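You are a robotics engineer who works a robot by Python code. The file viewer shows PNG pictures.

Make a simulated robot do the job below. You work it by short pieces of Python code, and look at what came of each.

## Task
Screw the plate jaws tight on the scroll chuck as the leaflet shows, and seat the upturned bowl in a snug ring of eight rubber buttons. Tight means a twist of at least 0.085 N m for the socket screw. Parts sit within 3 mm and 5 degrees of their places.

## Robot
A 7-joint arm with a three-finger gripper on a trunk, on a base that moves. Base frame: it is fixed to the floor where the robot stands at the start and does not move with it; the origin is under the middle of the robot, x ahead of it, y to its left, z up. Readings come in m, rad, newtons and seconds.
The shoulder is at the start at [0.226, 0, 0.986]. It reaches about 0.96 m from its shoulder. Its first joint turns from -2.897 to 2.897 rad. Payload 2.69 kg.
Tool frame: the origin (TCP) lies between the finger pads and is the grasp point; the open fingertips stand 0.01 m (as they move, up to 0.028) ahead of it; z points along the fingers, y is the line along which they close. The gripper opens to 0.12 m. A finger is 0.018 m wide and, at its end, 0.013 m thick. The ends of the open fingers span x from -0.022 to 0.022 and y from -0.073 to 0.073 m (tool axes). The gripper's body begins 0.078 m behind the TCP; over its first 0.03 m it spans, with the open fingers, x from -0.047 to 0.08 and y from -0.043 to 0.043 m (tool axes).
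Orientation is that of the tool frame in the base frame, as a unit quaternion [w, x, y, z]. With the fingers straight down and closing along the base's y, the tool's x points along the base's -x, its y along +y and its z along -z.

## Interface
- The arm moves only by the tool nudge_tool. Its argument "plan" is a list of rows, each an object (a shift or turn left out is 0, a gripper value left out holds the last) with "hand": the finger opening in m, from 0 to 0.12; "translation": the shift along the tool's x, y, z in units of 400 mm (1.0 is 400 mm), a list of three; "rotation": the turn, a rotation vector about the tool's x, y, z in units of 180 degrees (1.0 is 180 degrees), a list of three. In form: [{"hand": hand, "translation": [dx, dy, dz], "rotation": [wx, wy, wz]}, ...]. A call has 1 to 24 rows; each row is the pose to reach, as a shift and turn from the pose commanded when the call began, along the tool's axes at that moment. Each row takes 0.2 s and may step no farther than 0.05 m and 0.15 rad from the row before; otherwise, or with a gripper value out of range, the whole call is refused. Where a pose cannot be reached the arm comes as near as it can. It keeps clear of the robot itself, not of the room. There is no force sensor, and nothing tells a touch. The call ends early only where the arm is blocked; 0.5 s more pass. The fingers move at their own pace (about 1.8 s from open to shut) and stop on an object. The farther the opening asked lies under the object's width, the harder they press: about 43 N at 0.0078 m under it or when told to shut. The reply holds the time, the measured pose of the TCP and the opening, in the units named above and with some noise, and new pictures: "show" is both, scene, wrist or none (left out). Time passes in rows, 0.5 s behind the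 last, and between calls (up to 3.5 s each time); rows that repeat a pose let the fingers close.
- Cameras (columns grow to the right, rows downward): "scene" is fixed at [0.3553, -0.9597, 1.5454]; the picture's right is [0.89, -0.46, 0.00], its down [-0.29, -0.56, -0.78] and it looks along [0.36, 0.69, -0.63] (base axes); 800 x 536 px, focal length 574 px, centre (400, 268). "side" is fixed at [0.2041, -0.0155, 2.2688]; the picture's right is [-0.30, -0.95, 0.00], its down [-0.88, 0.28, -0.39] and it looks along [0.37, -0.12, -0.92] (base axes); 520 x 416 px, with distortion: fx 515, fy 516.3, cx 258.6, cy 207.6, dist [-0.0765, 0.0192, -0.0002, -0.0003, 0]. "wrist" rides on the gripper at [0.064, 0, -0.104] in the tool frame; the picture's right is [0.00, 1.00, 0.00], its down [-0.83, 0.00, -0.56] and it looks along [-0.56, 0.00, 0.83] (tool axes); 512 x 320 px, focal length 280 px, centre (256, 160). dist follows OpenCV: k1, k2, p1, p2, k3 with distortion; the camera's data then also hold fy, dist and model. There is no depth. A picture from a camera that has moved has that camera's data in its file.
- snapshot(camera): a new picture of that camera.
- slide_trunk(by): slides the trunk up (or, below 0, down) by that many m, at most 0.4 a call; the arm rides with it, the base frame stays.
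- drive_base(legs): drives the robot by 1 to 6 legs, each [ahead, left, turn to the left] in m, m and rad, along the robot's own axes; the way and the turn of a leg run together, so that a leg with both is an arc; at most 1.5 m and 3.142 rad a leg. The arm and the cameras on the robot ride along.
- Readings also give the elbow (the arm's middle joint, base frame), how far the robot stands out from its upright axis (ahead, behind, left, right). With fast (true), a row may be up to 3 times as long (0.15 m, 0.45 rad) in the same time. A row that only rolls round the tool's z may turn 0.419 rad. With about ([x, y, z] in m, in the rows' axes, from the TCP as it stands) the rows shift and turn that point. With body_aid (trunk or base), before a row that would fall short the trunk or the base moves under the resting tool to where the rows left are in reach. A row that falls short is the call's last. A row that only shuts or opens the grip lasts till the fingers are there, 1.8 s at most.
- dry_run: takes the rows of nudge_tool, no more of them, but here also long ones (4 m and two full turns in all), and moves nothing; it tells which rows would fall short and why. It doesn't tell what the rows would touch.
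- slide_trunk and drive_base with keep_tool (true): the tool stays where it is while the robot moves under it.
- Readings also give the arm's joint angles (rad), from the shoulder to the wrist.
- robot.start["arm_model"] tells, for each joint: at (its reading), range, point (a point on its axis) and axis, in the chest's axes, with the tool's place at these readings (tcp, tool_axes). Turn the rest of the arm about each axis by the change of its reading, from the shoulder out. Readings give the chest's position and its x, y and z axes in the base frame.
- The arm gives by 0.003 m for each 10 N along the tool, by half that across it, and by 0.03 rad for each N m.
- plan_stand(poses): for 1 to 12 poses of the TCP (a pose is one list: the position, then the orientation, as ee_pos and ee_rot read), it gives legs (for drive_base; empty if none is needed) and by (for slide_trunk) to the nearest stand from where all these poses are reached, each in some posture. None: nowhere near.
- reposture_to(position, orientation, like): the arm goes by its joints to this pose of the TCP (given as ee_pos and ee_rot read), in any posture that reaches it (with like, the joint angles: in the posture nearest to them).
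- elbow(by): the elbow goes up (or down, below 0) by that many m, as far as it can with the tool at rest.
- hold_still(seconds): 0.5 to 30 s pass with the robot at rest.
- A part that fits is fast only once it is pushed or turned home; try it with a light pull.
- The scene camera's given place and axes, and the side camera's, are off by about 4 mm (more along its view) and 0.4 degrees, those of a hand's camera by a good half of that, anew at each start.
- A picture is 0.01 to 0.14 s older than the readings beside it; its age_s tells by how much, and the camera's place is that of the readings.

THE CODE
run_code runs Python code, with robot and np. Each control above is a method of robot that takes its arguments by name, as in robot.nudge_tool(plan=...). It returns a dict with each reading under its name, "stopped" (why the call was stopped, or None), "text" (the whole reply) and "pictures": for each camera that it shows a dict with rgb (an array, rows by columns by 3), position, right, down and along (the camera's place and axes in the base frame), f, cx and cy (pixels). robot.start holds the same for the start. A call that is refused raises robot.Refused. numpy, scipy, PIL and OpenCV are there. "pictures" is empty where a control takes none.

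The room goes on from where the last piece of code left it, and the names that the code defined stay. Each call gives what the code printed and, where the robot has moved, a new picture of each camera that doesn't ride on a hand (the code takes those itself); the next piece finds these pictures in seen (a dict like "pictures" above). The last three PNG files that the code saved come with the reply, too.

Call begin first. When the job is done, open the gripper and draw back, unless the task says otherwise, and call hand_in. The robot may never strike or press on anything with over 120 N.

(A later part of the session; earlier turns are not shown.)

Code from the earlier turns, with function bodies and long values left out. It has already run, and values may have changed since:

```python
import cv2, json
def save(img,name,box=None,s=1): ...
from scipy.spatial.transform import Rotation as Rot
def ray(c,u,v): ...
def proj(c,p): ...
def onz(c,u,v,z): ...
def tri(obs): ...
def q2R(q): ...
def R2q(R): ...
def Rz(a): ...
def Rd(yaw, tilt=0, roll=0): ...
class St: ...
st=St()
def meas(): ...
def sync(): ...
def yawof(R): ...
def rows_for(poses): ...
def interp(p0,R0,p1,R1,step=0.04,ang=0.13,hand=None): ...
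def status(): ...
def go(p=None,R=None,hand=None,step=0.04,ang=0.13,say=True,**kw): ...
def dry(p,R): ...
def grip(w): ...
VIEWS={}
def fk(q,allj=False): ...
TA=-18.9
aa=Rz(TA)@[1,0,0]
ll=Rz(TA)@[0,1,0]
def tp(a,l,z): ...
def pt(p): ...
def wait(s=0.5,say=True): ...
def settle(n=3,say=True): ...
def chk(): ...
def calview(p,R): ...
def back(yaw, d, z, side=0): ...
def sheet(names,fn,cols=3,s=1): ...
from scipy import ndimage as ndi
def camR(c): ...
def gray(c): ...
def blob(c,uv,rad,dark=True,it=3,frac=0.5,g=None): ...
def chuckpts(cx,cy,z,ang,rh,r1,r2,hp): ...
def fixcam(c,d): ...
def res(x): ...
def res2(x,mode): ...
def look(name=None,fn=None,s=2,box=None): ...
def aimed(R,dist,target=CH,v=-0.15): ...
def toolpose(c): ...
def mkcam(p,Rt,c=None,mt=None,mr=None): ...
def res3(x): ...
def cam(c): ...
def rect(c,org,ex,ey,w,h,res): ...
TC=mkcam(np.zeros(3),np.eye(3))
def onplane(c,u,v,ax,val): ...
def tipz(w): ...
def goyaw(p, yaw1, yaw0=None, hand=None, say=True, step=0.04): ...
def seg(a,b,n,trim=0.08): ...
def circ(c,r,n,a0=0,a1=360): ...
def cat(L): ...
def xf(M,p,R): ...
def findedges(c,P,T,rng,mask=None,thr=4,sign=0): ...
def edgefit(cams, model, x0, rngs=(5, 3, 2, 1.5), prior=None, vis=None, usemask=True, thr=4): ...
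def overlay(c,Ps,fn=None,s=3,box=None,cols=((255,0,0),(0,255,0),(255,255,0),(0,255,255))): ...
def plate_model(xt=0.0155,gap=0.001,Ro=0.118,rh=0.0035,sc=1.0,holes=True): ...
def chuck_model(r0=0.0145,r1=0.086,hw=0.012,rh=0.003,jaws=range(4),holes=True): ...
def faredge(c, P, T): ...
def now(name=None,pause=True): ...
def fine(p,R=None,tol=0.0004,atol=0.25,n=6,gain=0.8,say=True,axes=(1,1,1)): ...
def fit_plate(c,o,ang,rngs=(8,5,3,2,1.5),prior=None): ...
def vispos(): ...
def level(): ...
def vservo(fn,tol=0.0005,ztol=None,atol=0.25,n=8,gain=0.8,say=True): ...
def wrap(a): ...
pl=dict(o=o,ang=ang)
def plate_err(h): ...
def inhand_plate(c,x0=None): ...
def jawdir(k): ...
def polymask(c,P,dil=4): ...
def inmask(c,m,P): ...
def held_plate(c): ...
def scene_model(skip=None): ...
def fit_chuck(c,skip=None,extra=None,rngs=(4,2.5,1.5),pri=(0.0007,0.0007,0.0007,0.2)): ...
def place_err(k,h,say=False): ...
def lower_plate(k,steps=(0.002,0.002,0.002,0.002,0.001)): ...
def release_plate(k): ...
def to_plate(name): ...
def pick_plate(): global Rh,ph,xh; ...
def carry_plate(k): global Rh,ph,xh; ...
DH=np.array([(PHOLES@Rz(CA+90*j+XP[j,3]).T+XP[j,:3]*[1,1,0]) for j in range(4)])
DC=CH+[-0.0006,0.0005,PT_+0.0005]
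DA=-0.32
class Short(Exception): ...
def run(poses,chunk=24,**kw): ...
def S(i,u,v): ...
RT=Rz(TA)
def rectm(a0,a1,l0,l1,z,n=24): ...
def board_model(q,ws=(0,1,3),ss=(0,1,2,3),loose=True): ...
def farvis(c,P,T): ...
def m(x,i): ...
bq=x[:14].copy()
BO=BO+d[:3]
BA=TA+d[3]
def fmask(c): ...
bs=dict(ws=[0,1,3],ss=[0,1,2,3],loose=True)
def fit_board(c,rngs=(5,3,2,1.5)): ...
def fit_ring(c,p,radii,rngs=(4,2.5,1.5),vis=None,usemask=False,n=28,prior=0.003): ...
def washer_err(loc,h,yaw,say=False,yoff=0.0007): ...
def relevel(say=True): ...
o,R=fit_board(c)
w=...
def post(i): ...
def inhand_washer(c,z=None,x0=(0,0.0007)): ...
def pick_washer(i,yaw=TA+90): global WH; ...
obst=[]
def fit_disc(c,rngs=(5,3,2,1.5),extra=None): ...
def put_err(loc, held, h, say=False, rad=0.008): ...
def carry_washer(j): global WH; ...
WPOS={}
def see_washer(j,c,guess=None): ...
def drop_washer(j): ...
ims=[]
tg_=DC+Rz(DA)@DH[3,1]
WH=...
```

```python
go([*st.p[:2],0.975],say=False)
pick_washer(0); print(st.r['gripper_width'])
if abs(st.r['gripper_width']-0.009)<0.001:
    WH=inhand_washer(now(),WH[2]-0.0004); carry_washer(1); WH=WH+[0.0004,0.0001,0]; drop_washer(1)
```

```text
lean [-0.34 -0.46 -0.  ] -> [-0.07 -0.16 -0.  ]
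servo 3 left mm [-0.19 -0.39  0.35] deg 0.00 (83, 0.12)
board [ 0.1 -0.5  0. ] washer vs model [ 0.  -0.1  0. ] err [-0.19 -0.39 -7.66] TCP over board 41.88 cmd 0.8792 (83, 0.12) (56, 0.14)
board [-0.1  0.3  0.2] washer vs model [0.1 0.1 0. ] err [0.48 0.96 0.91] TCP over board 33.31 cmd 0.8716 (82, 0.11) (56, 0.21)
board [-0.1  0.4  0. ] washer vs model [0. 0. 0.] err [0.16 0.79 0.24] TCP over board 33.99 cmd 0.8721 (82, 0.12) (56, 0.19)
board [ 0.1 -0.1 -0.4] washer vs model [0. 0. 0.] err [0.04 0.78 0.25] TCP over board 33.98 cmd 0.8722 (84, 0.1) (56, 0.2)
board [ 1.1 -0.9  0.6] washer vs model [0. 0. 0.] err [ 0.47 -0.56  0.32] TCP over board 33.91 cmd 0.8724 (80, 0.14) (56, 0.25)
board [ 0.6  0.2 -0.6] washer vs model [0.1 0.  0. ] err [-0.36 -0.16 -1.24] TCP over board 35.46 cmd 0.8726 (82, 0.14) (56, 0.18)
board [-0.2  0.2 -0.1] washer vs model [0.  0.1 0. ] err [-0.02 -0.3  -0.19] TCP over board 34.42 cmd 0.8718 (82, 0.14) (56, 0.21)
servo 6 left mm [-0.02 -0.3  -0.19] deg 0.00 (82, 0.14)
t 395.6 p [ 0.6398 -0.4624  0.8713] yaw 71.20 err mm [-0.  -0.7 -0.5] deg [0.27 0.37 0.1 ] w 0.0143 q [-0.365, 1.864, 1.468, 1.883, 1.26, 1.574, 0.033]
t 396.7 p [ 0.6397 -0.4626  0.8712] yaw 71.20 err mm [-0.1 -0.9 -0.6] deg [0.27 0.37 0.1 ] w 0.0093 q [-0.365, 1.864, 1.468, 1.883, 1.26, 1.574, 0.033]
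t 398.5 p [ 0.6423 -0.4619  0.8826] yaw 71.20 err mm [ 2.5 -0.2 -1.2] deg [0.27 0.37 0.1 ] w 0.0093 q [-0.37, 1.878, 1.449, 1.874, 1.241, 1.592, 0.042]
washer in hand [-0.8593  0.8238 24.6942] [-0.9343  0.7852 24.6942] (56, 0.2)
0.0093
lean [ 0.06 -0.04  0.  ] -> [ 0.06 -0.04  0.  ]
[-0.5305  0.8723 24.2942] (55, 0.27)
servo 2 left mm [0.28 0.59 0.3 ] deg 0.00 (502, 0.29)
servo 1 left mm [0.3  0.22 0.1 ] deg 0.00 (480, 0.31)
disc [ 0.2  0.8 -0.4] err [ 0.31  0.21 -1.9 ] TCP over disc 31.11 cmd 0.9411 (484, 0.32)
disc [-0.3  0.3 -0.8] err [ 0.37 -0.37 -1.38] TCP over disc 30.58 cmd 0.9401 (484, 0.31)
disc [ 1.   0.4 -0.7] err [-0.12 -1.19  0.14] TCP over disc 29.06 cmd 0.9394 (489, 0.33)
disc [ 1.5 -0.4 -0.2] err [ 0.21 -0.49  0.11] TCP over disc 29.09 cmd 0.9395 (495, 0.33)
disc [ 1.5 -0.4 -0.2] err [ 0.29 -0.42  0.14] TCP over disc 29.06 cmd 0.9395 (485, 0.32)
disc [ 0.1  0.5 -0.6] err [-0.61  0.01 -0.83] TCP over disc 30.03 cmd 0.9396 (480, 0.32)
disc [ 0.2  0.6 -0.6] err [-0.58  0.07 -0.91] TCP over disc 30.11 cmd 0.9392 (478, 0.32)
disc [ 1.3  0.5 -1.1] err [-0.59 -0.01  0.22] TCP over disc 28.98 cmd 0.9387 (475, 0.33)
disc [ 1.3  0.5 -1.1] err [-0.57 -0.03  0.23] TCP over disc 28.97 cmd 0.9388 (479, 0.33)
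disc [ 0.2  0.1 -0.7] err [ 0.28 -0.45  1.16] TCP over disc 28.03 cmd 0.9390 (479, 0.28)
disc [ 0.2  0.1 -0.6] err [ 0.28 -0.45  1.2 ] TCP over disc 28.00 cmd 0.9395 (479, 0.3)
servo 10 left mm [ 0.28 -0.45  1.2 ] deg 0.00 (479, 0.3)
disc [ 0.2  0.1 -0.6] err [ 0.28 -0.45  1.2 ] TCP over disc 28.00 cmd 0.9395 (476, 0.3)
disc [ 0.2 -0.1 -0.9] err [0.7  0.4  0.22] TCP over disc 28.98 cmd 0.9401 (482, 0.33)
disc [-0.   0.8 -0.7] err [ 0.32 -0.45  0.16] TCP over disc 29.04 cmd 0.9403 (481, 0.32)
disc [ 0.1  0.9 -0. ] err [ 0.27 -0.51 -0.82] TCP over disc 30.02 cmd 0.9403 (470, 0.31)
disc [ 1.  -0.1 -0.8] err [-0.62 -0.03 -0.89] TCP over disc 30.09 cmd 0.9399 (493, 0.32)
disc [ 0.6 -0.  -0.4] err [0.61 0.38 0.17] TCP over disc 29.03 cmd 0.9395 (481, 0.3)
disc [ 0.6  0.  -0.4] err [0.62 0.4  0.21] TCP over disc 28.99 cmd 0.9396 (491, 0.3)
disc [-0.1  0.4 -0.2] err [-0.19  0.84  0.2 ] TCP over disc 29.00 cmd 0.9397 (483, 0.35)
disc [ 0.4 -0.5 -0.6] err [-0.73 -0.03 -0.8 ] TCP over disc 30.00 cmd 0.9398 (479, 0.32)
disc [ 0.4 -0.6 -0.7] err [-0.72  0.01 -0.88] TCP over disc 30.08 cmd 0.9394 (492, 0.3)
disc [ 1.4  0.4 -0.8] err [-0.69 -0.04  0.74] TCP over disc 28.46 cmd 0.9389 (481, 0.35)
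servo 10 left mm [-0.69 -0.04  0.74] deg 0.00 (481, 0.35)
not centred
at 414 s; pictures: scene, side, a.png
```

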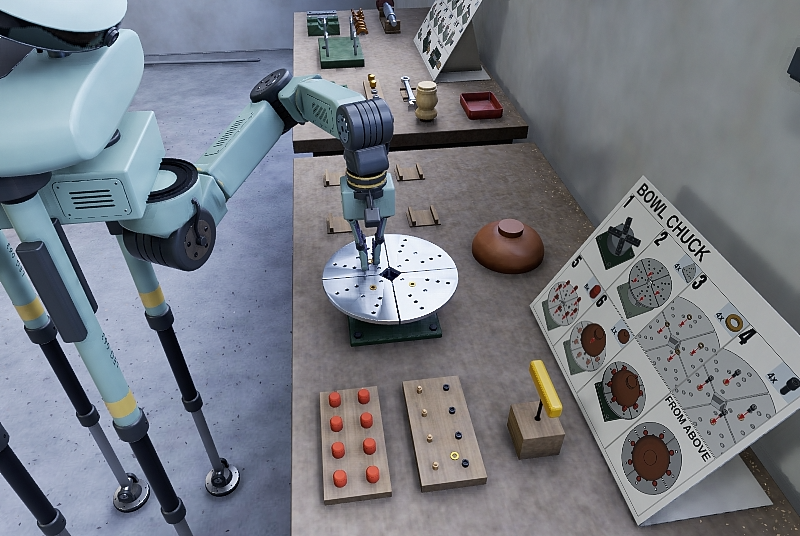

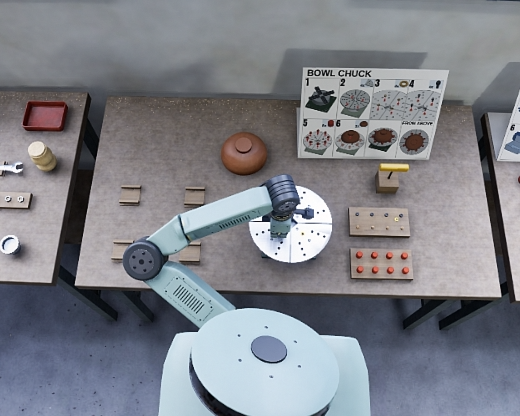

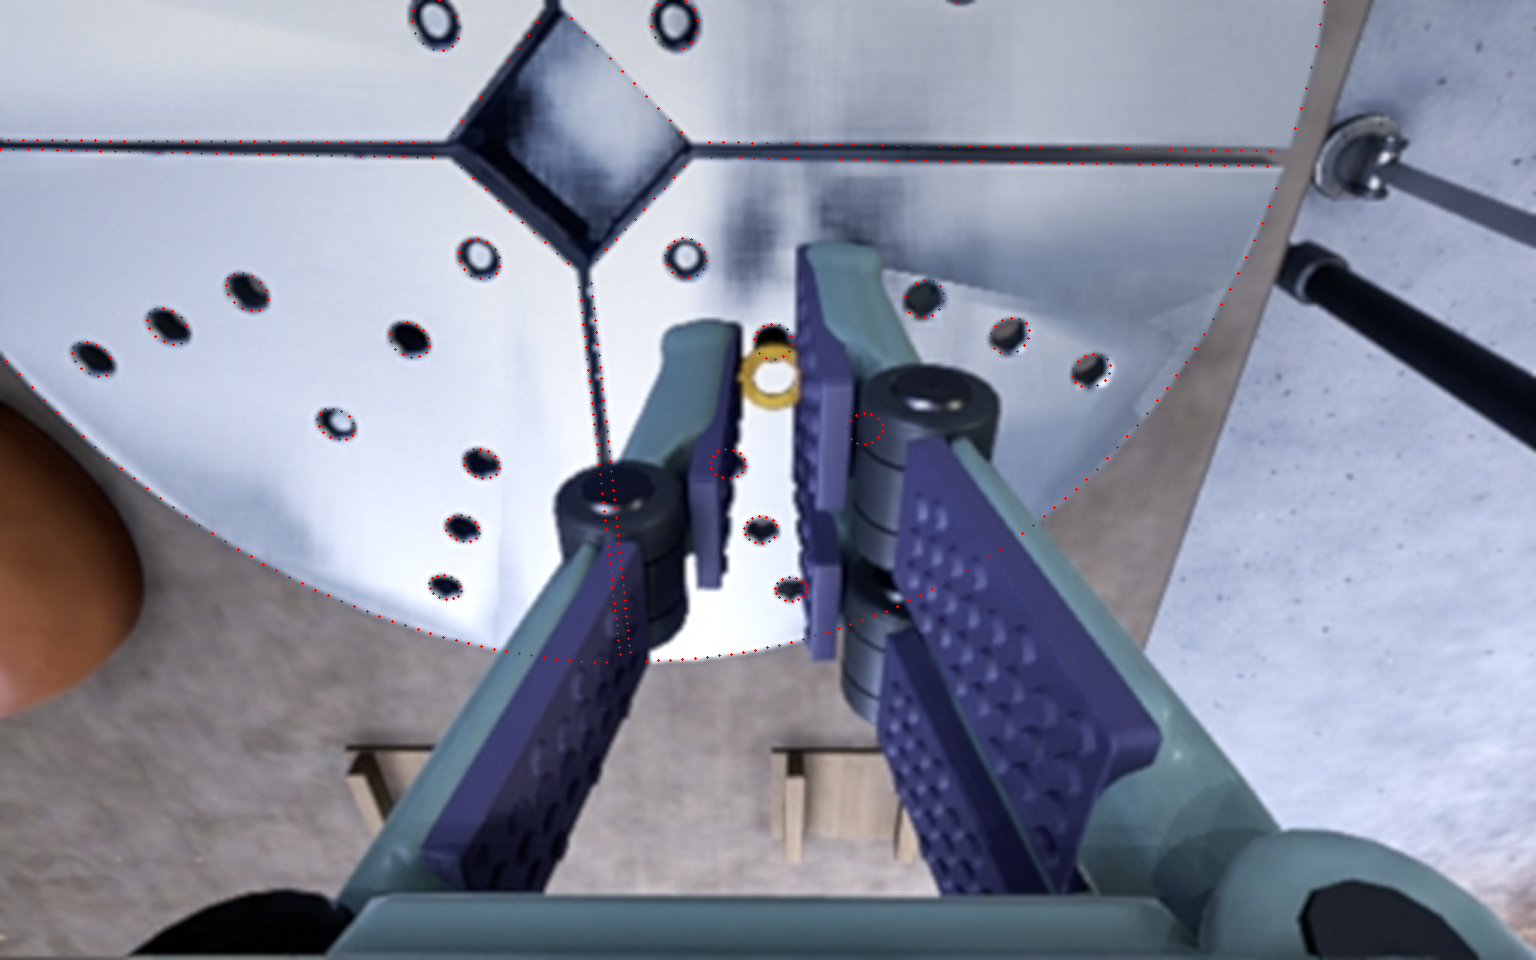

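```python
rng_=np.random.default_rng(1)
def vservo(fn,tol=0.0005,ztol=None,atol=0.25,n=8,gain=0.8,say=True,dither=True):
    ztol=tol if ztol is None else ztol; dl=np.zeros(3); e_prev=None
    for k in range(n+1):
        e,da=fn()
        if k==n or (np.linalg.norm(e[:2])<tol*(1+0.04*max(0,k-4)) and abs(e[2])<ztol and abs(da)<atol): break
        g=1 if np.linalg.norm(e)>0.003 else gain
        if np.linalg.norm(e)>0.03: print('servo error too large',e); return None
        R=Rz(da*0.8 if abs(da)>atol*0.6 else 0)@st.R
        if dither and k>=3:
            d2=np.radians([*rng_.uniform(-0.2,0.2,2),0]); R=Rot.from_rotvec(d2-dl).as_matrix()@R; dl=d2
        go(st.p+e*g,R,step=0.01,say=False)
    if say: print('servo',k,'left mm',np.round(e*1e3,2),'deg %.2f'%da,edgefit.info)
    return e,da
def drop_washer(j):
    h=0.0290-WH[2]
    vservo(put_err(DH[j,1],WH,h+0.002,False),tol=0.0008,ztol=0.001)
    for t in range(2):
        e=vservo(put_err(DH[j,1],WH,h,False),tol=0.00035,ztol=0.0008,gain=0.5,n=12)
        if np.linalg.norm(e[0][:2])<0.00055: break
    else: print('not centred'); return
    im0=cv2.resize(pl['c']['rgb'][95:154,227:286],(470,470),interpolation=cv2.INTER_CUBIC)
    grip(0.018); c=now(); obst.append((DH[j,1],0.008,0.008)); im1=see_washer(j,c)
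    go(st.p+[0,0,0.008],step=0.004,say=False); go(st.p+[0,0,0.012],hand=0.03,say=False); c=now(); im2=see_washer(j,c)
    sheet([i for i in (im0,im1,im2) if i is not None],'a.png',3)
drop_washer(1)
```

```text
servo 1 left mm [ 0.11 -0.42  0.58] deg 0.00 (488, 0.31)
servo 9 left mm [-0.07  0.32 -0.04] deg 0.00 (478, 0.29)
t 419.0 p [ 0.6698 -0.2228  0.9387] yaw 71.13 err mm [ 1.2 -0.1 -0.5] deg [0.26 0.42 0.03] w 0.0176 q [-1.08, 1.812, 1.105, 2.229, 1.087, 1.772, 0.314]
washer 1 off the hole by mm [0.91 0.19 0.  ] colour centroid [ 0.84 -0.35  0.  ] (56, 0.25)
washer 1 off the hole by mm [1.07 0.11 0.  ] colour centroid [ 0.81 -0.31  0.  ] (56, 0.3)
at 422 s; pictures: scene, side, a.png
```

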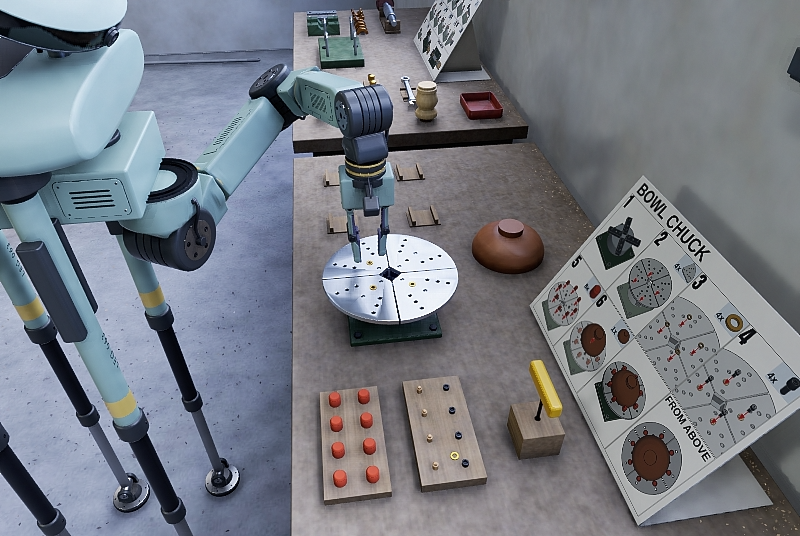

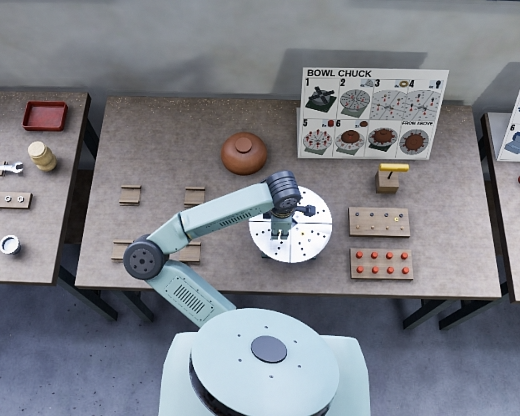

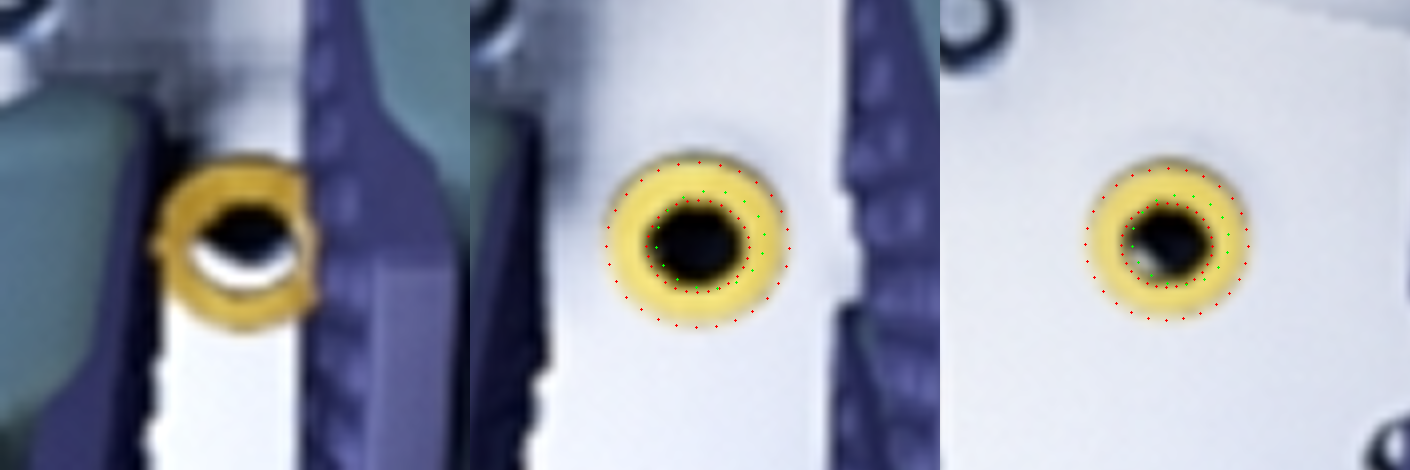

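```python
def drop_to(ptop,c,u,v):
    o,d=ray(c,u,v); t=((ptop-o)[:2]@d[:2])/(d[:2]@d[:2]); return ptop-(o+t*d)
c=cam(VIEWS['ws0'])
for (u0,v0),(u1,v1) in [((352,277),(383,252)),((1206,283),(1170,255))]:
    p=onz(c,u0/3,v0/3,0.8373); print(pt(p),drop_to(p,c,u1/3,v1/3))
c=cam(VIEWS['bt0'])
for (u0,v0),(u1,v1) in [((306,437),(318,410)),((734,440),(722,413))]:
    p=onz(c,u0/2,v0/2,0.8373); print(pt(p),drop_to(p,c,u1/2,v1/2))
go([*st.p[:2],0.975],say=False)
wp=BO+Rz(BA)@bq[10:13]
goyaw([*(wp-aa*0.005-ll*0.02)[:2],0.975],TA+180,hand=0.05); 
R=Rd(TA+180,0,13); print(dry(wp+[0,0,0.025]-ll*0.03,R))
go([*st.p[:2],0.90],R); c=now(); o,Rb=fit_board(c); w=fit_ring(c,o+Rb@bq[10:13],(0.0059,0.0033)); print((Rb.T@(w-o))*1e3,edgefit.info)
overlay(c,pl['show']+[fit_ring.pts],'a.png',3);
```

```text
[ 0.7318 -0.3874  0.8373] [-0.0002 -0.0001  0.0163]
[ 0.732  -0.21    0.8373] [-0.0002  0.0003  0.0183]
[ 0.7325 -0.3881  0.8373] [-0.0002 -0.0002  0.0165]
[ 0.7329 -0.209   0.8373] [ 0.     -0.      0.0163]
NOTE ['out of reach, approached as far as the arm can: row 5 (row 5: joint 4 at its end (1 is at the shoulder); short by 0.018 m and 0.035 rad)']
STOPPED None
t 423.8 p [ 0.506  -0.1561  0.9761] yaw 95.11 err mm [ 457.9 -198.9    1.1] deg [  0.2    0.46 -65.99] w 0.0499 q [-1.405, 1.911, 0.634, 2.559, 0.592, 1.716, -0.255]
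Traceback (most recent call last):
  File "code57", line 12, in <module>
    goyaw([*(wp-aa*0.005-ll*0.02)[:2],0.975],TA+180,hand=0.05);
    ~~~~~^^^^^^^^^^^^^^^^^^^^^^^^^^^^^^^^^^^^^^^^^^^^^^^^^^^^^
  File "code22", line 8, in goyaw
    p0=st.p.copy(); ok=run([(p0+(p-p0)*k/n,Rd(y0+(yaw1-y0)*k/n),hand) for k in range(1,n+1)]); st.yaw=yaw1
                       ~~~^^^^^^^^^^^^^^^^^^^^^^^^^^^^^^^^^^^^^^^^^^^^^^^^^^^^^^^^^^^^^^^^^^^
  File "code43", line 16, in run
    print('STOPPED',r['stopped']); status(); sync(); raise Short()
                                                     ^^^^^^^^^^^^^
Short
at 424 s; pictures: scene, side
```

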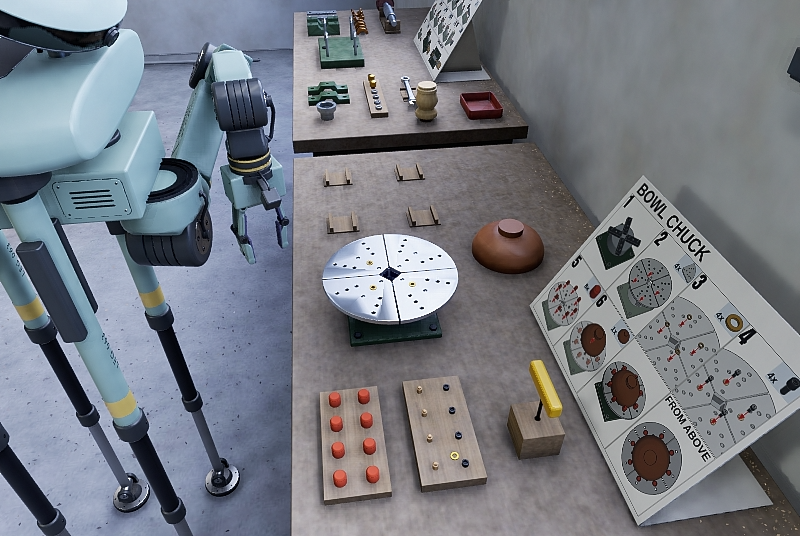

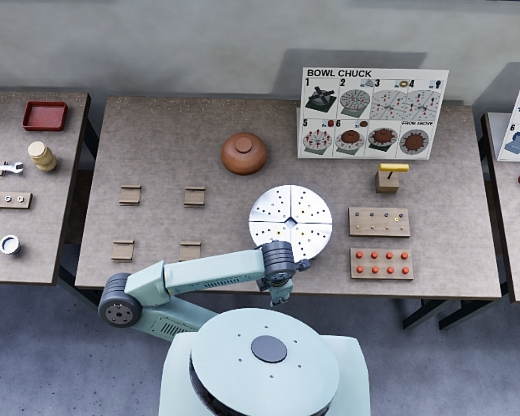

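```python
bq[10:12]=[0.0086861,-0.0526206]; print(bq)
_run=run
def run(poses,**kw):
    a,l,z=pt(np.array(poses[-1][0]))
    assert 0.56<a<1.06 and -0.46<l<0.55 and 0.835<z<1.2, ('target outside the workspace',a,l,z)
    return _run(poses,**kw)
st.R=Rd(yawof(st.R)); st.yaw=95
wp=BO+Rz(BA)@bq[10:13]; print(pt(wp))
go(tp(0.68,-0.1,0.98),say=False)
goyaw([*(wp-aa*0.005-ll*0.02)[:2],0.975],TA+180,hand=0.05); 
R=Rd(TA+180,0,11); t=dry(wp+[0,0,0.025]-ll*0.03,R); print(t)
go([*st.p[:2],0.90],R); c=now(); o,Rb=fit_board(c); wq=fit_ring(c,o+Rb@bq[10:13],(0.0059,0.0033)); print((Rb.T@(wq-o))*1e3,edgefit.info)
overlay(c,pl['show']+[fit_ring.pts],'a.png',3);
```

```text
[-0.0442  0.0458  0.0901 -0.0212  0.021   0.0097  0.0053  0.0059  0.0033  0.0051  0.0087 -0.0526  0.0016  0.0441]
[ 0.7847 -0.3499  0.8389]
t 427.5 p [ 0.6143 -0.598   0.9738] yaw 161.47 err mm [-3.5  4.5 -1.2] deg [0.4  0.28 0.37] w 0.0499 q [0.075, 2.035, 1.55, 1.318, 1.117, 1.707, -1.435]
every row is in reach
t 428.3 p [ 0.6135 -0.6     0.899 ] yaw 161.20 err mm [-4.3  2.5 -1. ] deg [0.38 0.58 0.23] w 0.0499 q [0.201, 1.958, 1.703, 1.264, 1.176, 1.766, -1.44]
[  8.4928 -52.3236   1.6196] (197, 0.12)
at 429 s; pictures: scene, side, a.png
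```

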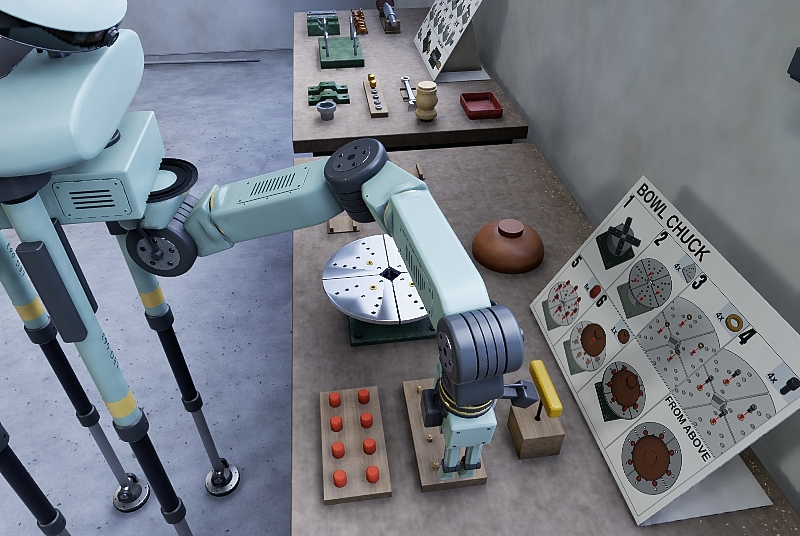

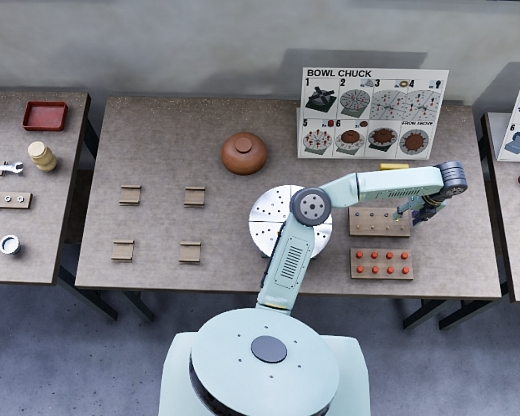

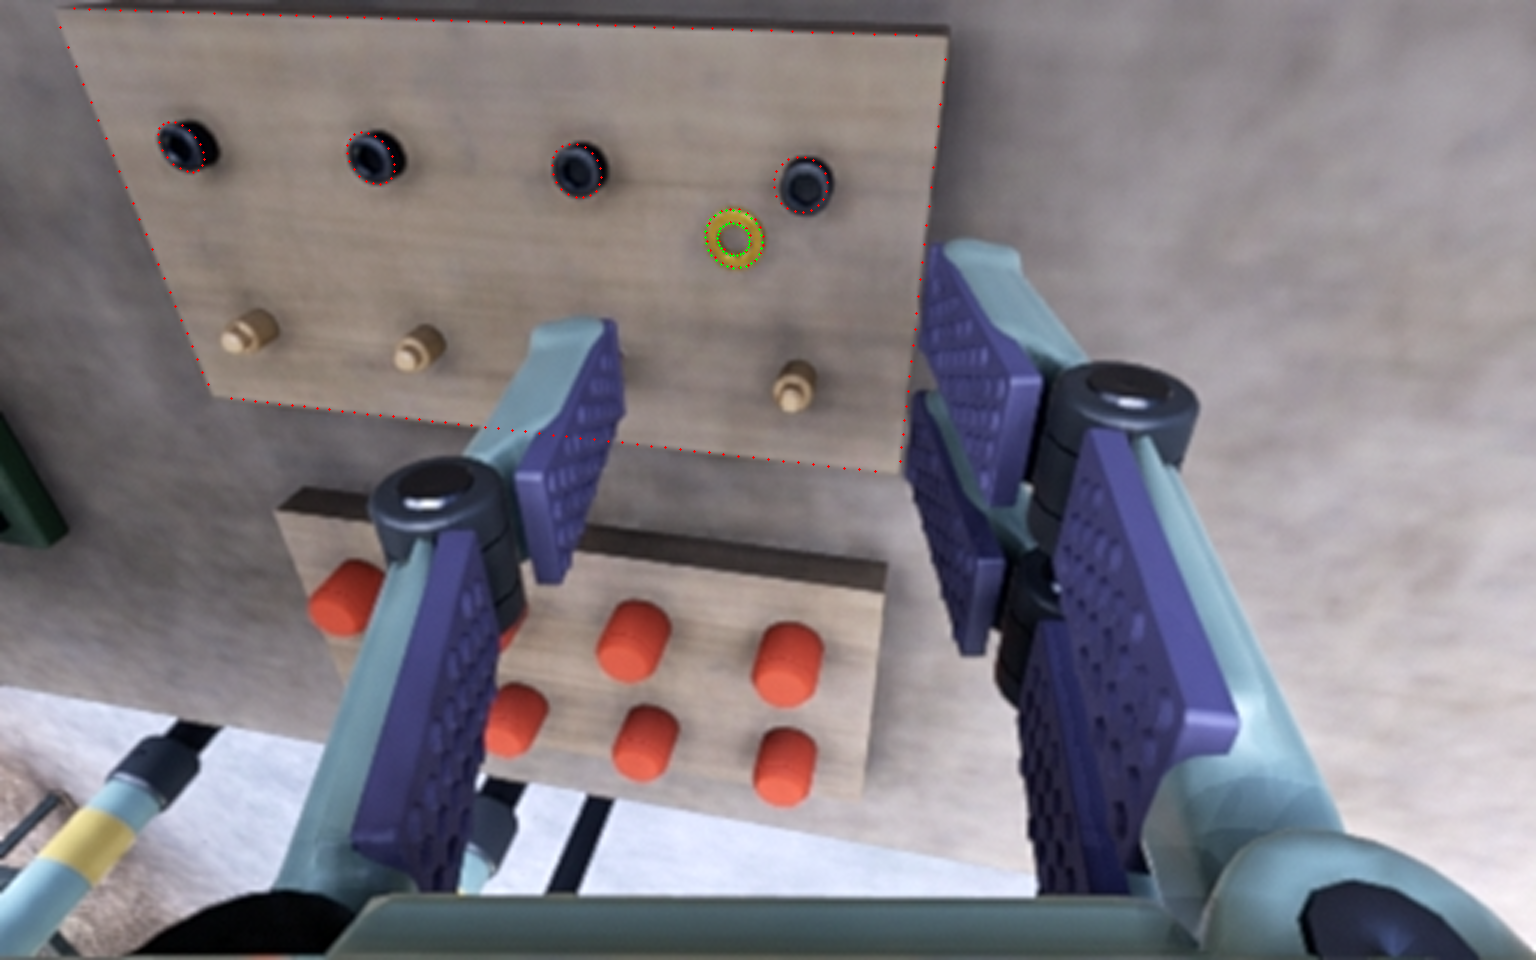

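```python
bs['loose']=False; LW=np.array([0.0085,-0.0524,0.0016])
def padpt(w,side): return np.array([0,side*w/2,tipz(w)-0.001])
def find_loose(c,o,Rb,guess):
    g=o+Rb@guess; im=c['rgb'].astype(float); ye=(im[...,0]-im[...,2]>55)&(im[...,1]-im[...,2]>40); u,v=proj(c,g)
    Y,X=np.mgrid[:320,:512]; ye&=np.hypot(X-u,Y-v)<40
    if ye.sum()<30: return None
    q=fit_ring(c,onz(c,X[ye].mean()+0.5,Y[ye].mean()+0.5,g[2]),(0.0059,0.0033)); pl['show'].append(fit_ring.pts); return Rb.T@(q-o)
def pad_err(tgt,say=False):
    def fn():
        global LW
        c=now(pause=False); o,Rb=fit_board(c); w_=st.r['gripper_width']
        s=Rb.T@(c['p']+c['R']@padpt(w_,-1)-o); d=[Rb.T@(c['p']+c['R']@(padpt(w_,1)+[x_,0,0])-o) for x_ in (-0.022,0.022)]
        q=find_loose(c,o,Rb,LW)
        if q is not None: LW=q
        pl['s']=s
        if say: print('pad',np.round(s*1e3,1),'pair l',np.round([d[0][1]*1e3,d[1][1]*1e3],1),'z %.1f'%(d[0][2]*1e3),'washer',None if q is None else np.round(q[:2]*1e3,1),'board',np.round((o-BO)*1e3,1),'cmd %.4f'%st.p[2],'w',w_,edgefit.info)
        return Rb@(np.array(tgt)-s),0.
    return fn
R=Rd(TA+172,0,11); dirp=Rz(-8)@[0,-1.,0]
go(None,R,hand=0.053); wait(say=False)
s0=np.array([0.0065,-0.0440,0.0])
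vservo(pad_err(s0+[0,0,0.022],True),tol=0.001,ztol=0.002)
vservo(pad_err(s0+[0,0,0.010],True),tol=0.0008,ztol=0.002)
vservo(pad_err(s0+[0,0,0.0025],True),tol=0.0008,ztol=0.001)
overlay(pl['c'],pl['show'],'a.png',3);
```

```text
t 429.5 p [ 0.6149 -0.6005  0.8994] yaw 152.86 err mm [-2.9  2.  -0.6] deg [ 0.45  0.53 -0.1 ] w 0.0531 q [0.194, 1.958, 1.693, 1.285, 1.204, 1.761, -1.311]
pad [  4.  -41.2  42.6] pair l [-89.7 -95.9] z 32.6 washer [  8.5 -52.3] board [ 0.1 -0.  -0.4] cmd 0.9000 w 0.0531 (169, 0.09)
pad [  6.3 -44.3  21.3] pair l [-92.8 -98.9] z 11.2 washer [  8.5 -52.4] board [-0.2  0.1 -0.3] cmd 0.8794 w 0.0531 (175, 0.1)
servo 1 left mm [0.29 0.22 0.75] deg 0.00 (175, 0.1)
pad [  6.3 -44.3  21.2] pair l [-92.8 -99. ] z 11.2 washer [  8.5 -52.4] board [-0.2  0.1 -0.3] cmd 0.8794 w 0.0531 (176, 0.11)
pad [  6.4 -43.6  10.2] pair l [-92.  -98.2] z 0.1 washer [  8.5 -52.6] board [-1.2 -0.2 -0.1] cmd 0.8681 w 0.0531 (168, 0.09)
servo 1 left mm [-0.03 -0.45 -0.22] deg 0.00 (168, 0.09)
pad [  6.4 -43.6  10.2] pair l [-92.  -98.2] z 0.1 washer [  8.5 -52.6] board [-1.2 -0.2 -0.1] cmd 0.8681 w 0.0531 (168, 0.09)
pad [  6.3 -43.5   2.5] pair l [-92.  -98.1] z -7.6 washer [  8.5 -52.8] board [1.5 0.4 0.2] cmd 0.8604 w 0.0531 (161, 0.12)
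servo 1 left mm [-0.01 -0.52 -0.03] deg 0.00 (161, 0.12)
at 432 s; pictures: scene, side, a.png
```

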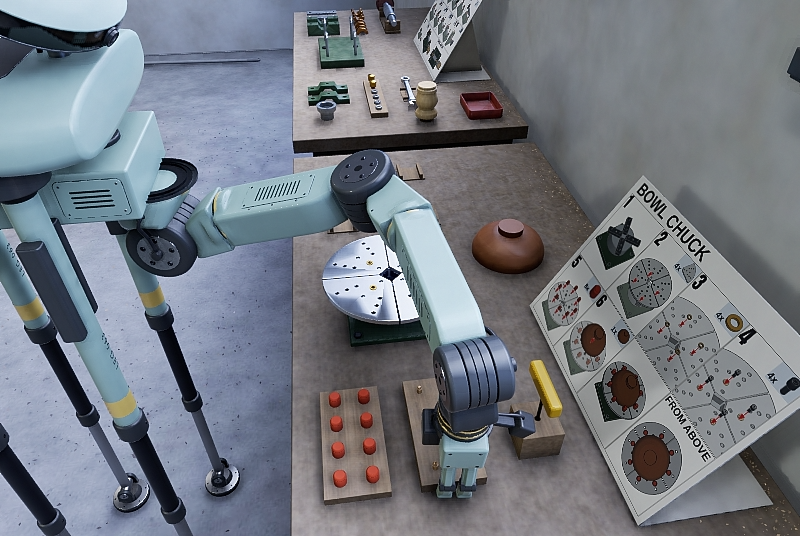

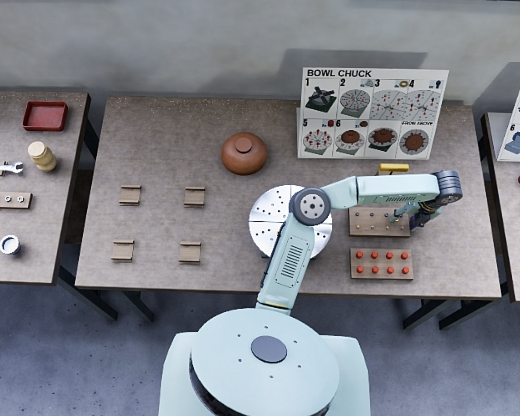

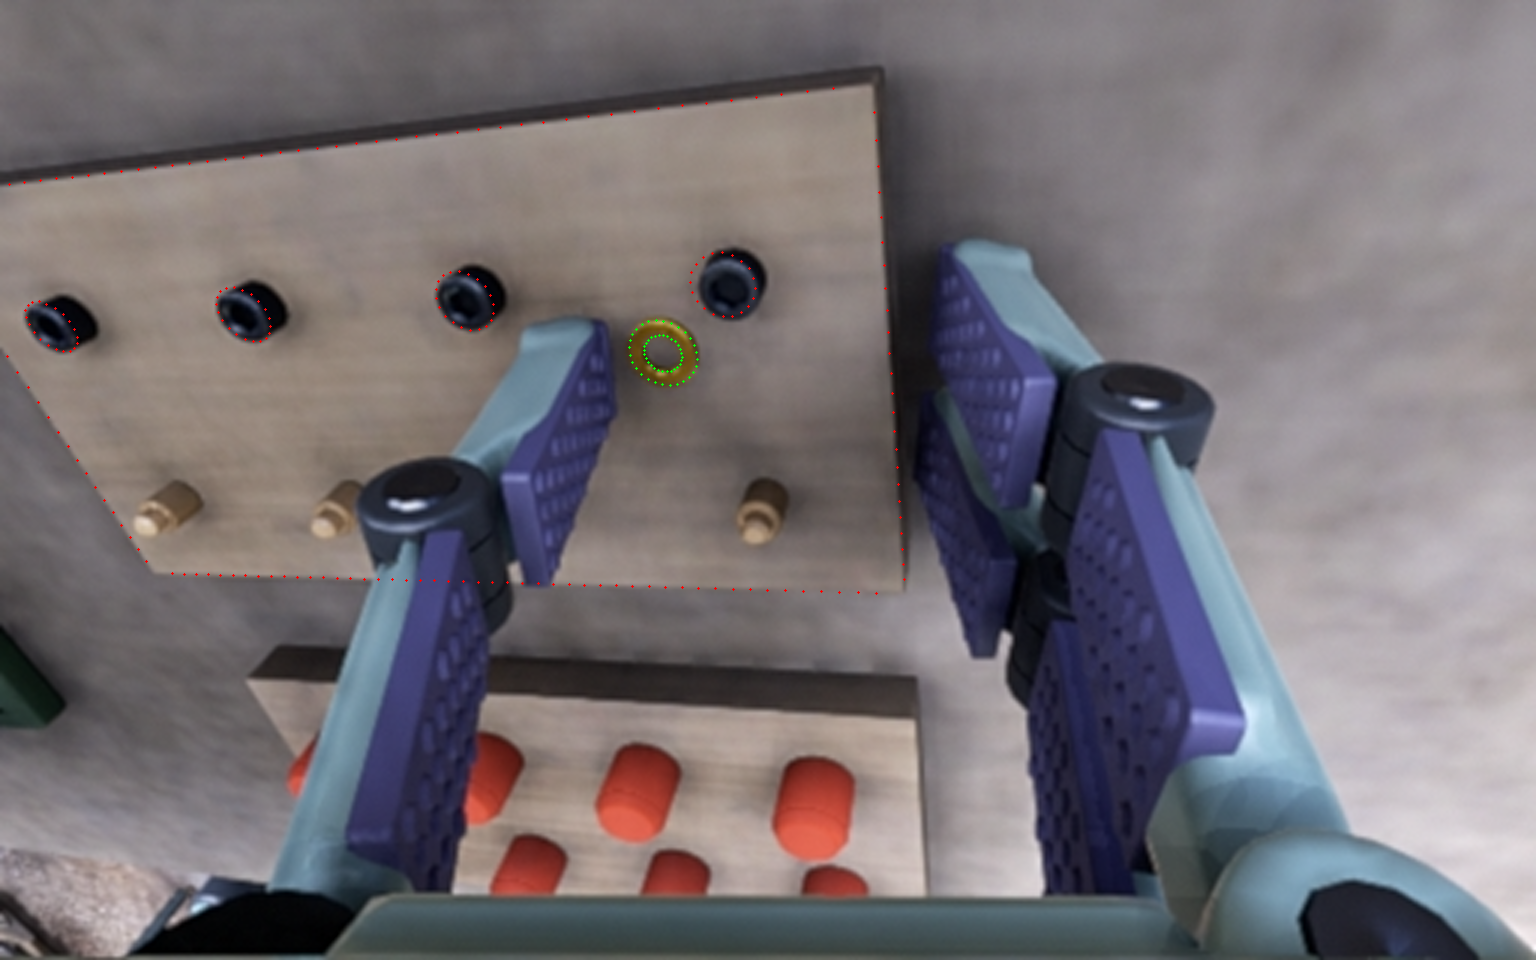

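```python
bs['ss']=[0,1,2]
f=pad_err(s0,True)
for i in range(4):
    go(st.p+[0,0,-0.0009],say=False); f()
```

```text
pad [  6.3 -43.5   2.5] pair l [-92.  -98.2] z -7.6 washer [  8.5 -52.7] board [1.5 0.4 0.2] cmd 0.8595 w 0.0531 (152, 0.1)
pad [  6.4 -43.6   2.7] pair l [-92.  -98.2] z -7.4 washer [  8.5 -52.7] board [ 1.4  0.3 -0.1] cmd 0.8586 w 0.0531 (152, 0.1)
pad [  6.4 -43.7   2.8] pair l [-92.2 -98.4] z -7.4 washer [  8.4 -52.6] board [1.2 0.5 0.1] cmd 0.8577 w 0.0531 (153, 0.1)
pad [  6.4 -43.4   2.7] pair l [-92.4 -98.6] z -7.5 washer [  8.5 -52.6] board [1.1 0.4 0.2] cmd 0.8568 w 0.0537 (151, 0.1)
at 434 s; pictures: scene, side
```

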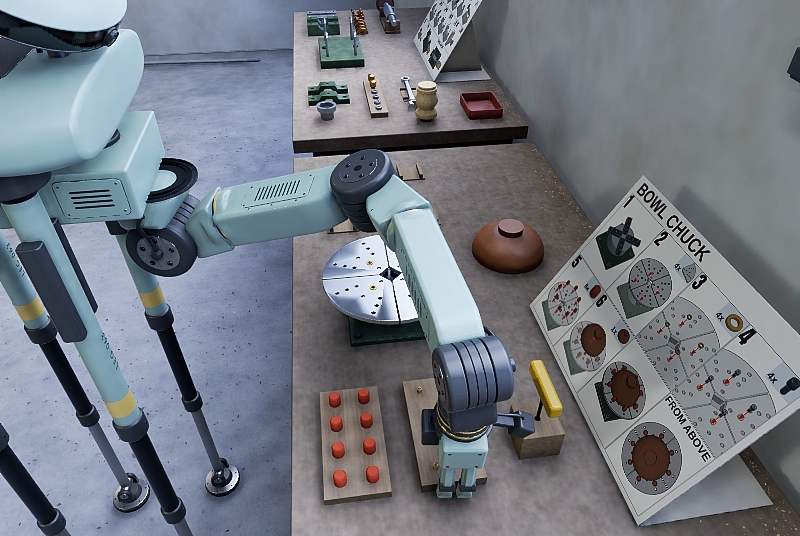

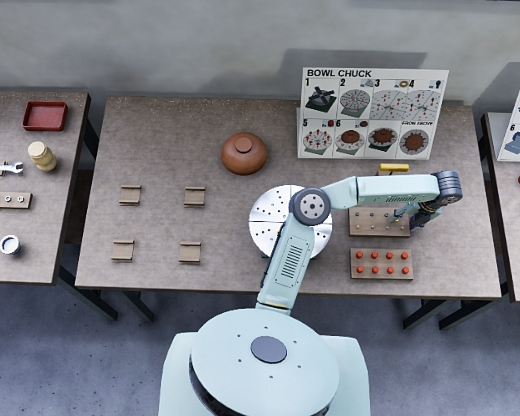

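```python
go(st.p+[0,0,0.0028],say=False); f(); ims=[pl['c']['rgb'][80:160,160:260]]
for i in range(3):
    go(st.p+RT@dirp*0.003,say=False); f(); ims.append(pl['c']['rgb'][80:160,160:260])
sheet(ims,'a.png',2,7)
```

```text
pad [  6.4 -43.5   2.8] pair l [-92.2 -98.4] z -7.3 washer [  8.4 -52.6] board [1.1 0.4 0.1] cmd 0.8596 w 0.0533 (152, 0.11)
pad [  6.  -46.1   2.7] pair l [ -94.8 -101. ] z -7.2 washer [  9.3 -53. ] board [-1.4 -0.3  0. ] cmd 0.8596 w 0.0533 (152, 0.09)
pad [  6.5 -49.1   2.9] pair l [ -97.9 -104. ] z -7.1 washer [  8.8 -54.8] board [ 0.  -0.4 -0.4] cmd 0.8596 w 0.0533 (145, 0.09)
pad [  5.5 -51.4   4.2] pair l [-100.4 -106.5] z -5.9 washer [  8.9 -55.7] board [-0.7 -0.3 -0.8] cmd 0.8596 w 0.0536 (143, 0.1)
at 436 s; pictures: scene, side, a.png
```

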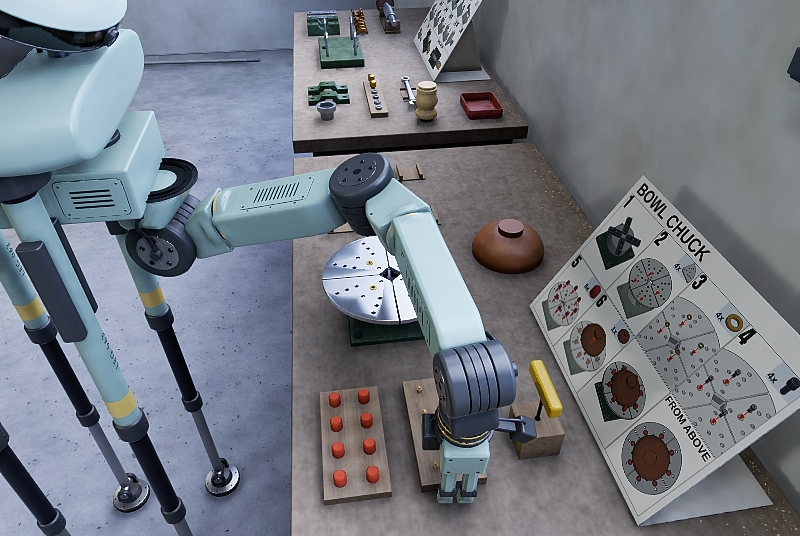

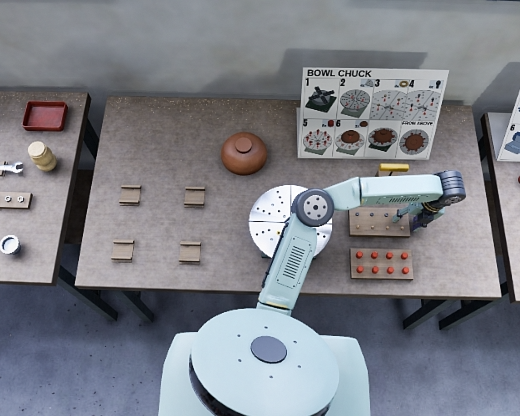

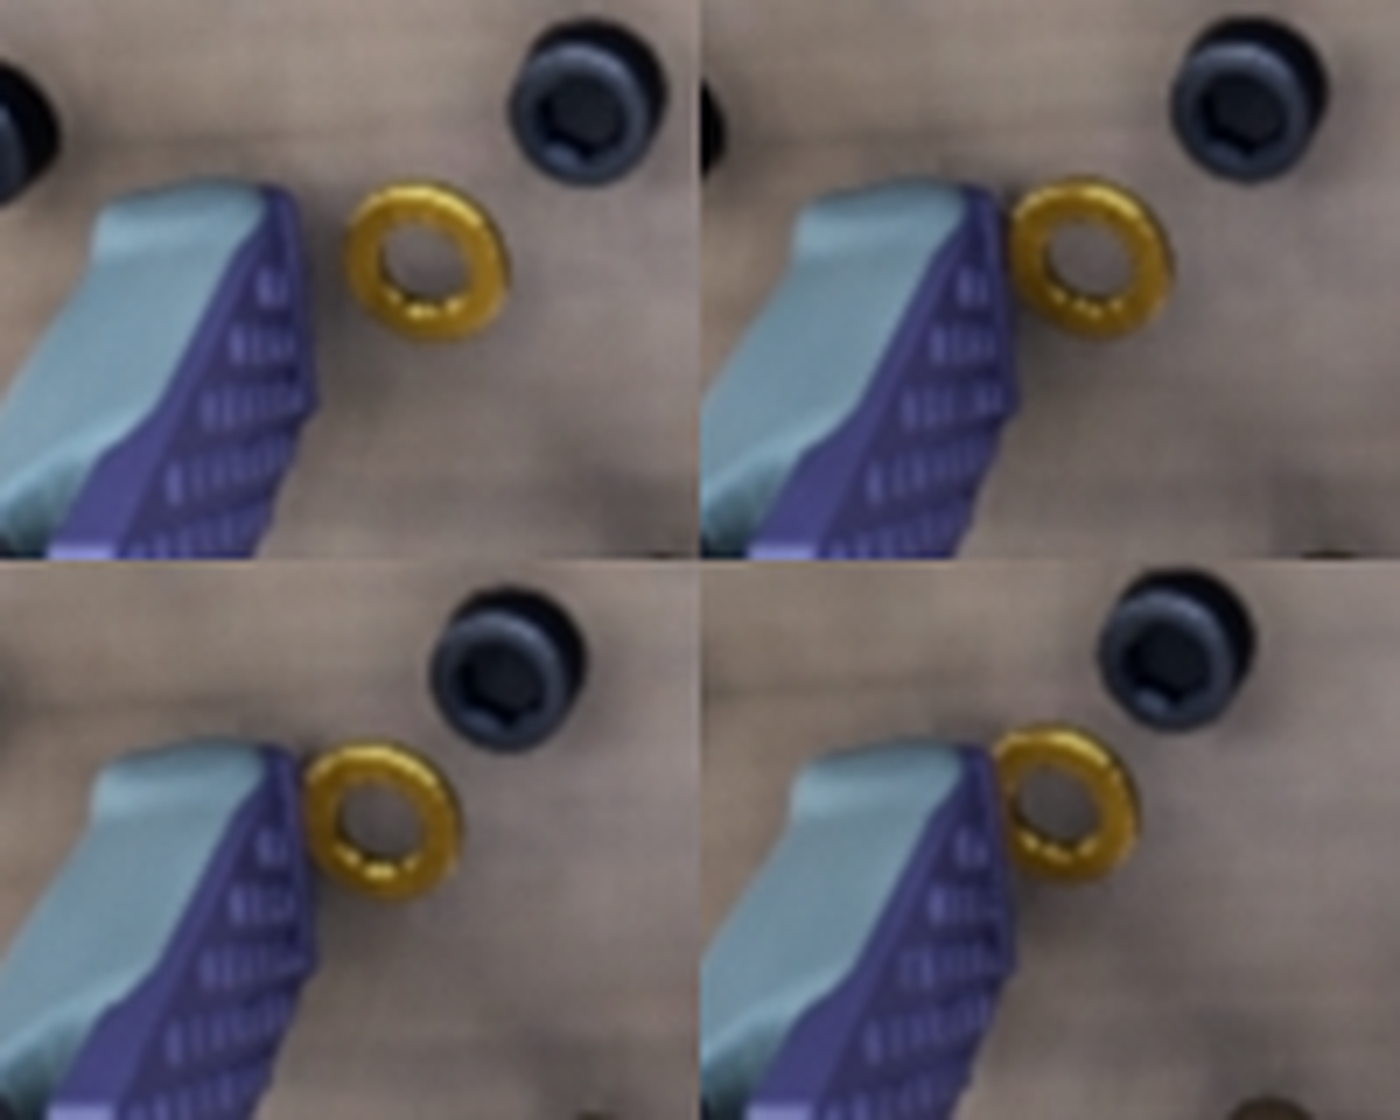

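```python
go(st.p+[0,0,0.006],step=0.003,say=False); f(); go(st.p+[0,0,0.03],say=False); f()
res=[]
for w_ in [0.06,0.05,0.04,0.03,0.02,0.012,0.006,0.0]:
    robot.nudge_tool(plan=[{'hand':w_}]); st.hand=w_; c=now(); wm=st.r['gripper_width']
    g=c['rgb'].astype(float).sum(2)
    # far end of the pad's top face (x=-0.022 finger), and the near one
    out=[]
    for xp in (0.022,-0.022):
        zs=np.arange(-0.026,-0.010,0.0001); P=np.stack([0*zs+xp,0*zs+wm/2+0.0028,zs],1); uv=proj(TC,P)-0.5
        pr=np.mean([ndi.map_coordinates(g,[uv[:,1],uv[:,0]+du],order=3) for du in (-1,0,1)],0); d=np.abs(ndi.gaussian_filter1d(pr,3,order=1)); out.append(zs[np.argmax(d[5:-5])+5])
    res.append((wm,*out)); print(wm,np.round(np.array(out)*1e3,2))
```

```text
pad [  6.  -51.8   8.5] pair l [-100.7 -106.9] z -1.3 washer [  8.7 -56.2] board [-1.1  0.5 -0.4] cmd 0.8656 w 0.0535 (151, 0.08)
pad [  4.1 -53.1  36.6] pair l [-102.  -108.3] z 26.8 washer [  8.6 -56. ] board [ 0.2 -0.3 -1. ] cmd 0.8956 w 0.0535 (162, 0.09)
0.0599 [-20.9 -20.3]
0.0501 [-20.1 -19.4]
0.0402 [-19.6 -18.9]
0.0298 [-19.7 -18.9]
0.0202 [-19.9 -19.3]
0.0121 [-20.6 -19.9]
0.0061 [-21.3 -20.4]
0.0 [-22.4 -21.6]
at 446 s; pictures: scene, side
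```

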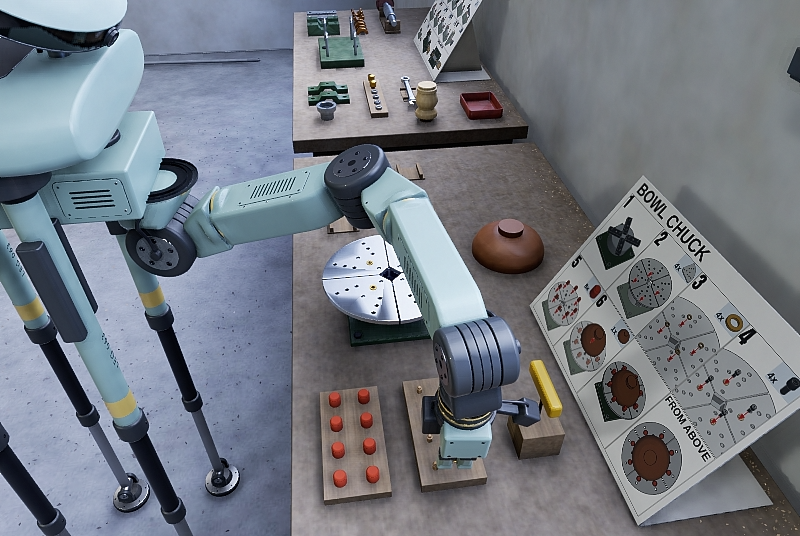

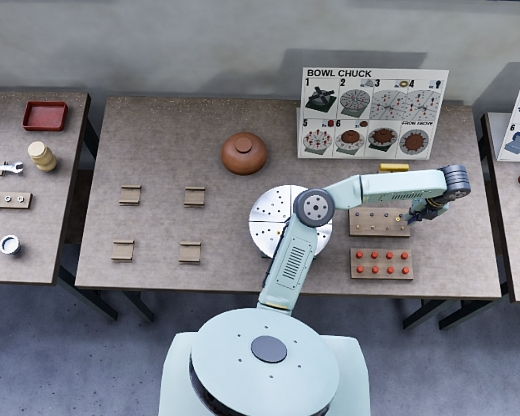

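```python
def tipz(w): return 0.0295-(0.0577-np.sqrt(0.0577**2-(w/2-0.01775)**2))
def padpt(w,side): return np.array([0,side*w/2,tipz(w)-0.002])
R=Rd(TA+172,0,13); go(None,R,hand=0.05,say=False); grip(0.05)
s0=np.array([0.0062,-0.0475,0.0])
vservo(pad_err(s0+[0,0,0.014]),tol=0.001,ztol=0.002,dither=False)
vservo(pad_err(s0+[0,0,0.0035],True),tol=0.0008,ztol=0.0008,dither=False)
f=pad_err(s0,True)
go(st.p+[0,0,-0.002],say=False); f(); go(st.p+[0,0,-0.0025],say=False); f(); ims=[pl['c']['rgb'][80:160,160:260]]
for i in range(3):
    go(st.p+RT@dirp*0.003,step=0.0015,say=False); f(); ims.append(pl['c']['rgb'][80:160,160:260])
    if (LW-pl['s'])@dirp<0.0045: break
sheet(ims,'a.png',2,7)
```

```text
t 447.6 p [ 0.6114 -0.6121  0.8921] yaw 152.81 err mm [-4.1  2.1 -3.5] deg [ 0.14  0.62 -0.15] w 0.0499 q [0.253, 1.946, 1.721, 1.22, 1.218, 1.784, -1.297]
servo 2 left mm [-0.2  -0.25 -0.5 ] deg 0.00 (162, 0.1)
pad [  6.3 -47.2  14.5] pair l [-92.2 -98.4] z 3.6 washer [  8.6 -56.1] board [-0.8  1.4 -0.3] cmd 0.8736 w 0.0499 (162, 0.1)
pad [  7.4 -47.7   4.4] pair l [-92.7 -98.9] z -6.5 washer [  8.7 -56.3] board [-0.8  0.1  0.5] cmd 0.8626 w 0.0499 (159, 0.09)
pad [  6.2 -47.6   3.2] pair l [-92.6 -98.8] z -7.7 washer [  8.7 -56.4] board [-0.8  0.5  0.3] cmd 0.8618 w 0.0499 (156, 0.11)
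servo 2 left mm [-0.    0.1   0.32] deg 0.00 (156, 0.11)
pad [  6.3 -47.5   2.2] pair l [-92.6 -98.8] z -8.7 washer [  8.6 -56.5] board [-1.3  0.6 -0.2] cmd 0.8598 w 0.0499 (155, 0.1)
pad [  6.4 -47.1   1.3] pair l [-92.1 -98.3] z -9.6 washer [  8.6 -56.5] board [-0.9 -0.   0.7] cmd 0.8573 w 0.0499 (154, 0.09)
pad [  6.3 -47.5   1.4] pair l [-93.2 -99.4] z -10.0 washer [  8.6 -56.3] board [-0.7 -0.5 -0.8] cmd 0.8573 w 0.0506 (155, 0.09)
pad [  6.2 -49.3   1.4] pair l [ -95.3 -101.3] z -10.2 washer [  8.6 -56.3] board [-0.8  0.5 -0. ] cmd 0.8573 w 0.0509 (154, 0.09)
pad [  5.6 -54.2   1.4] pair l [ -99.6 -105.7] z -10.1 washer [  8.  -60.2] board [-0.5 -0.5 -0.4] cmd 0.8573 w 0.0503 (151, 0.1)
at 454 s; pictures: scene, side, a.png
```

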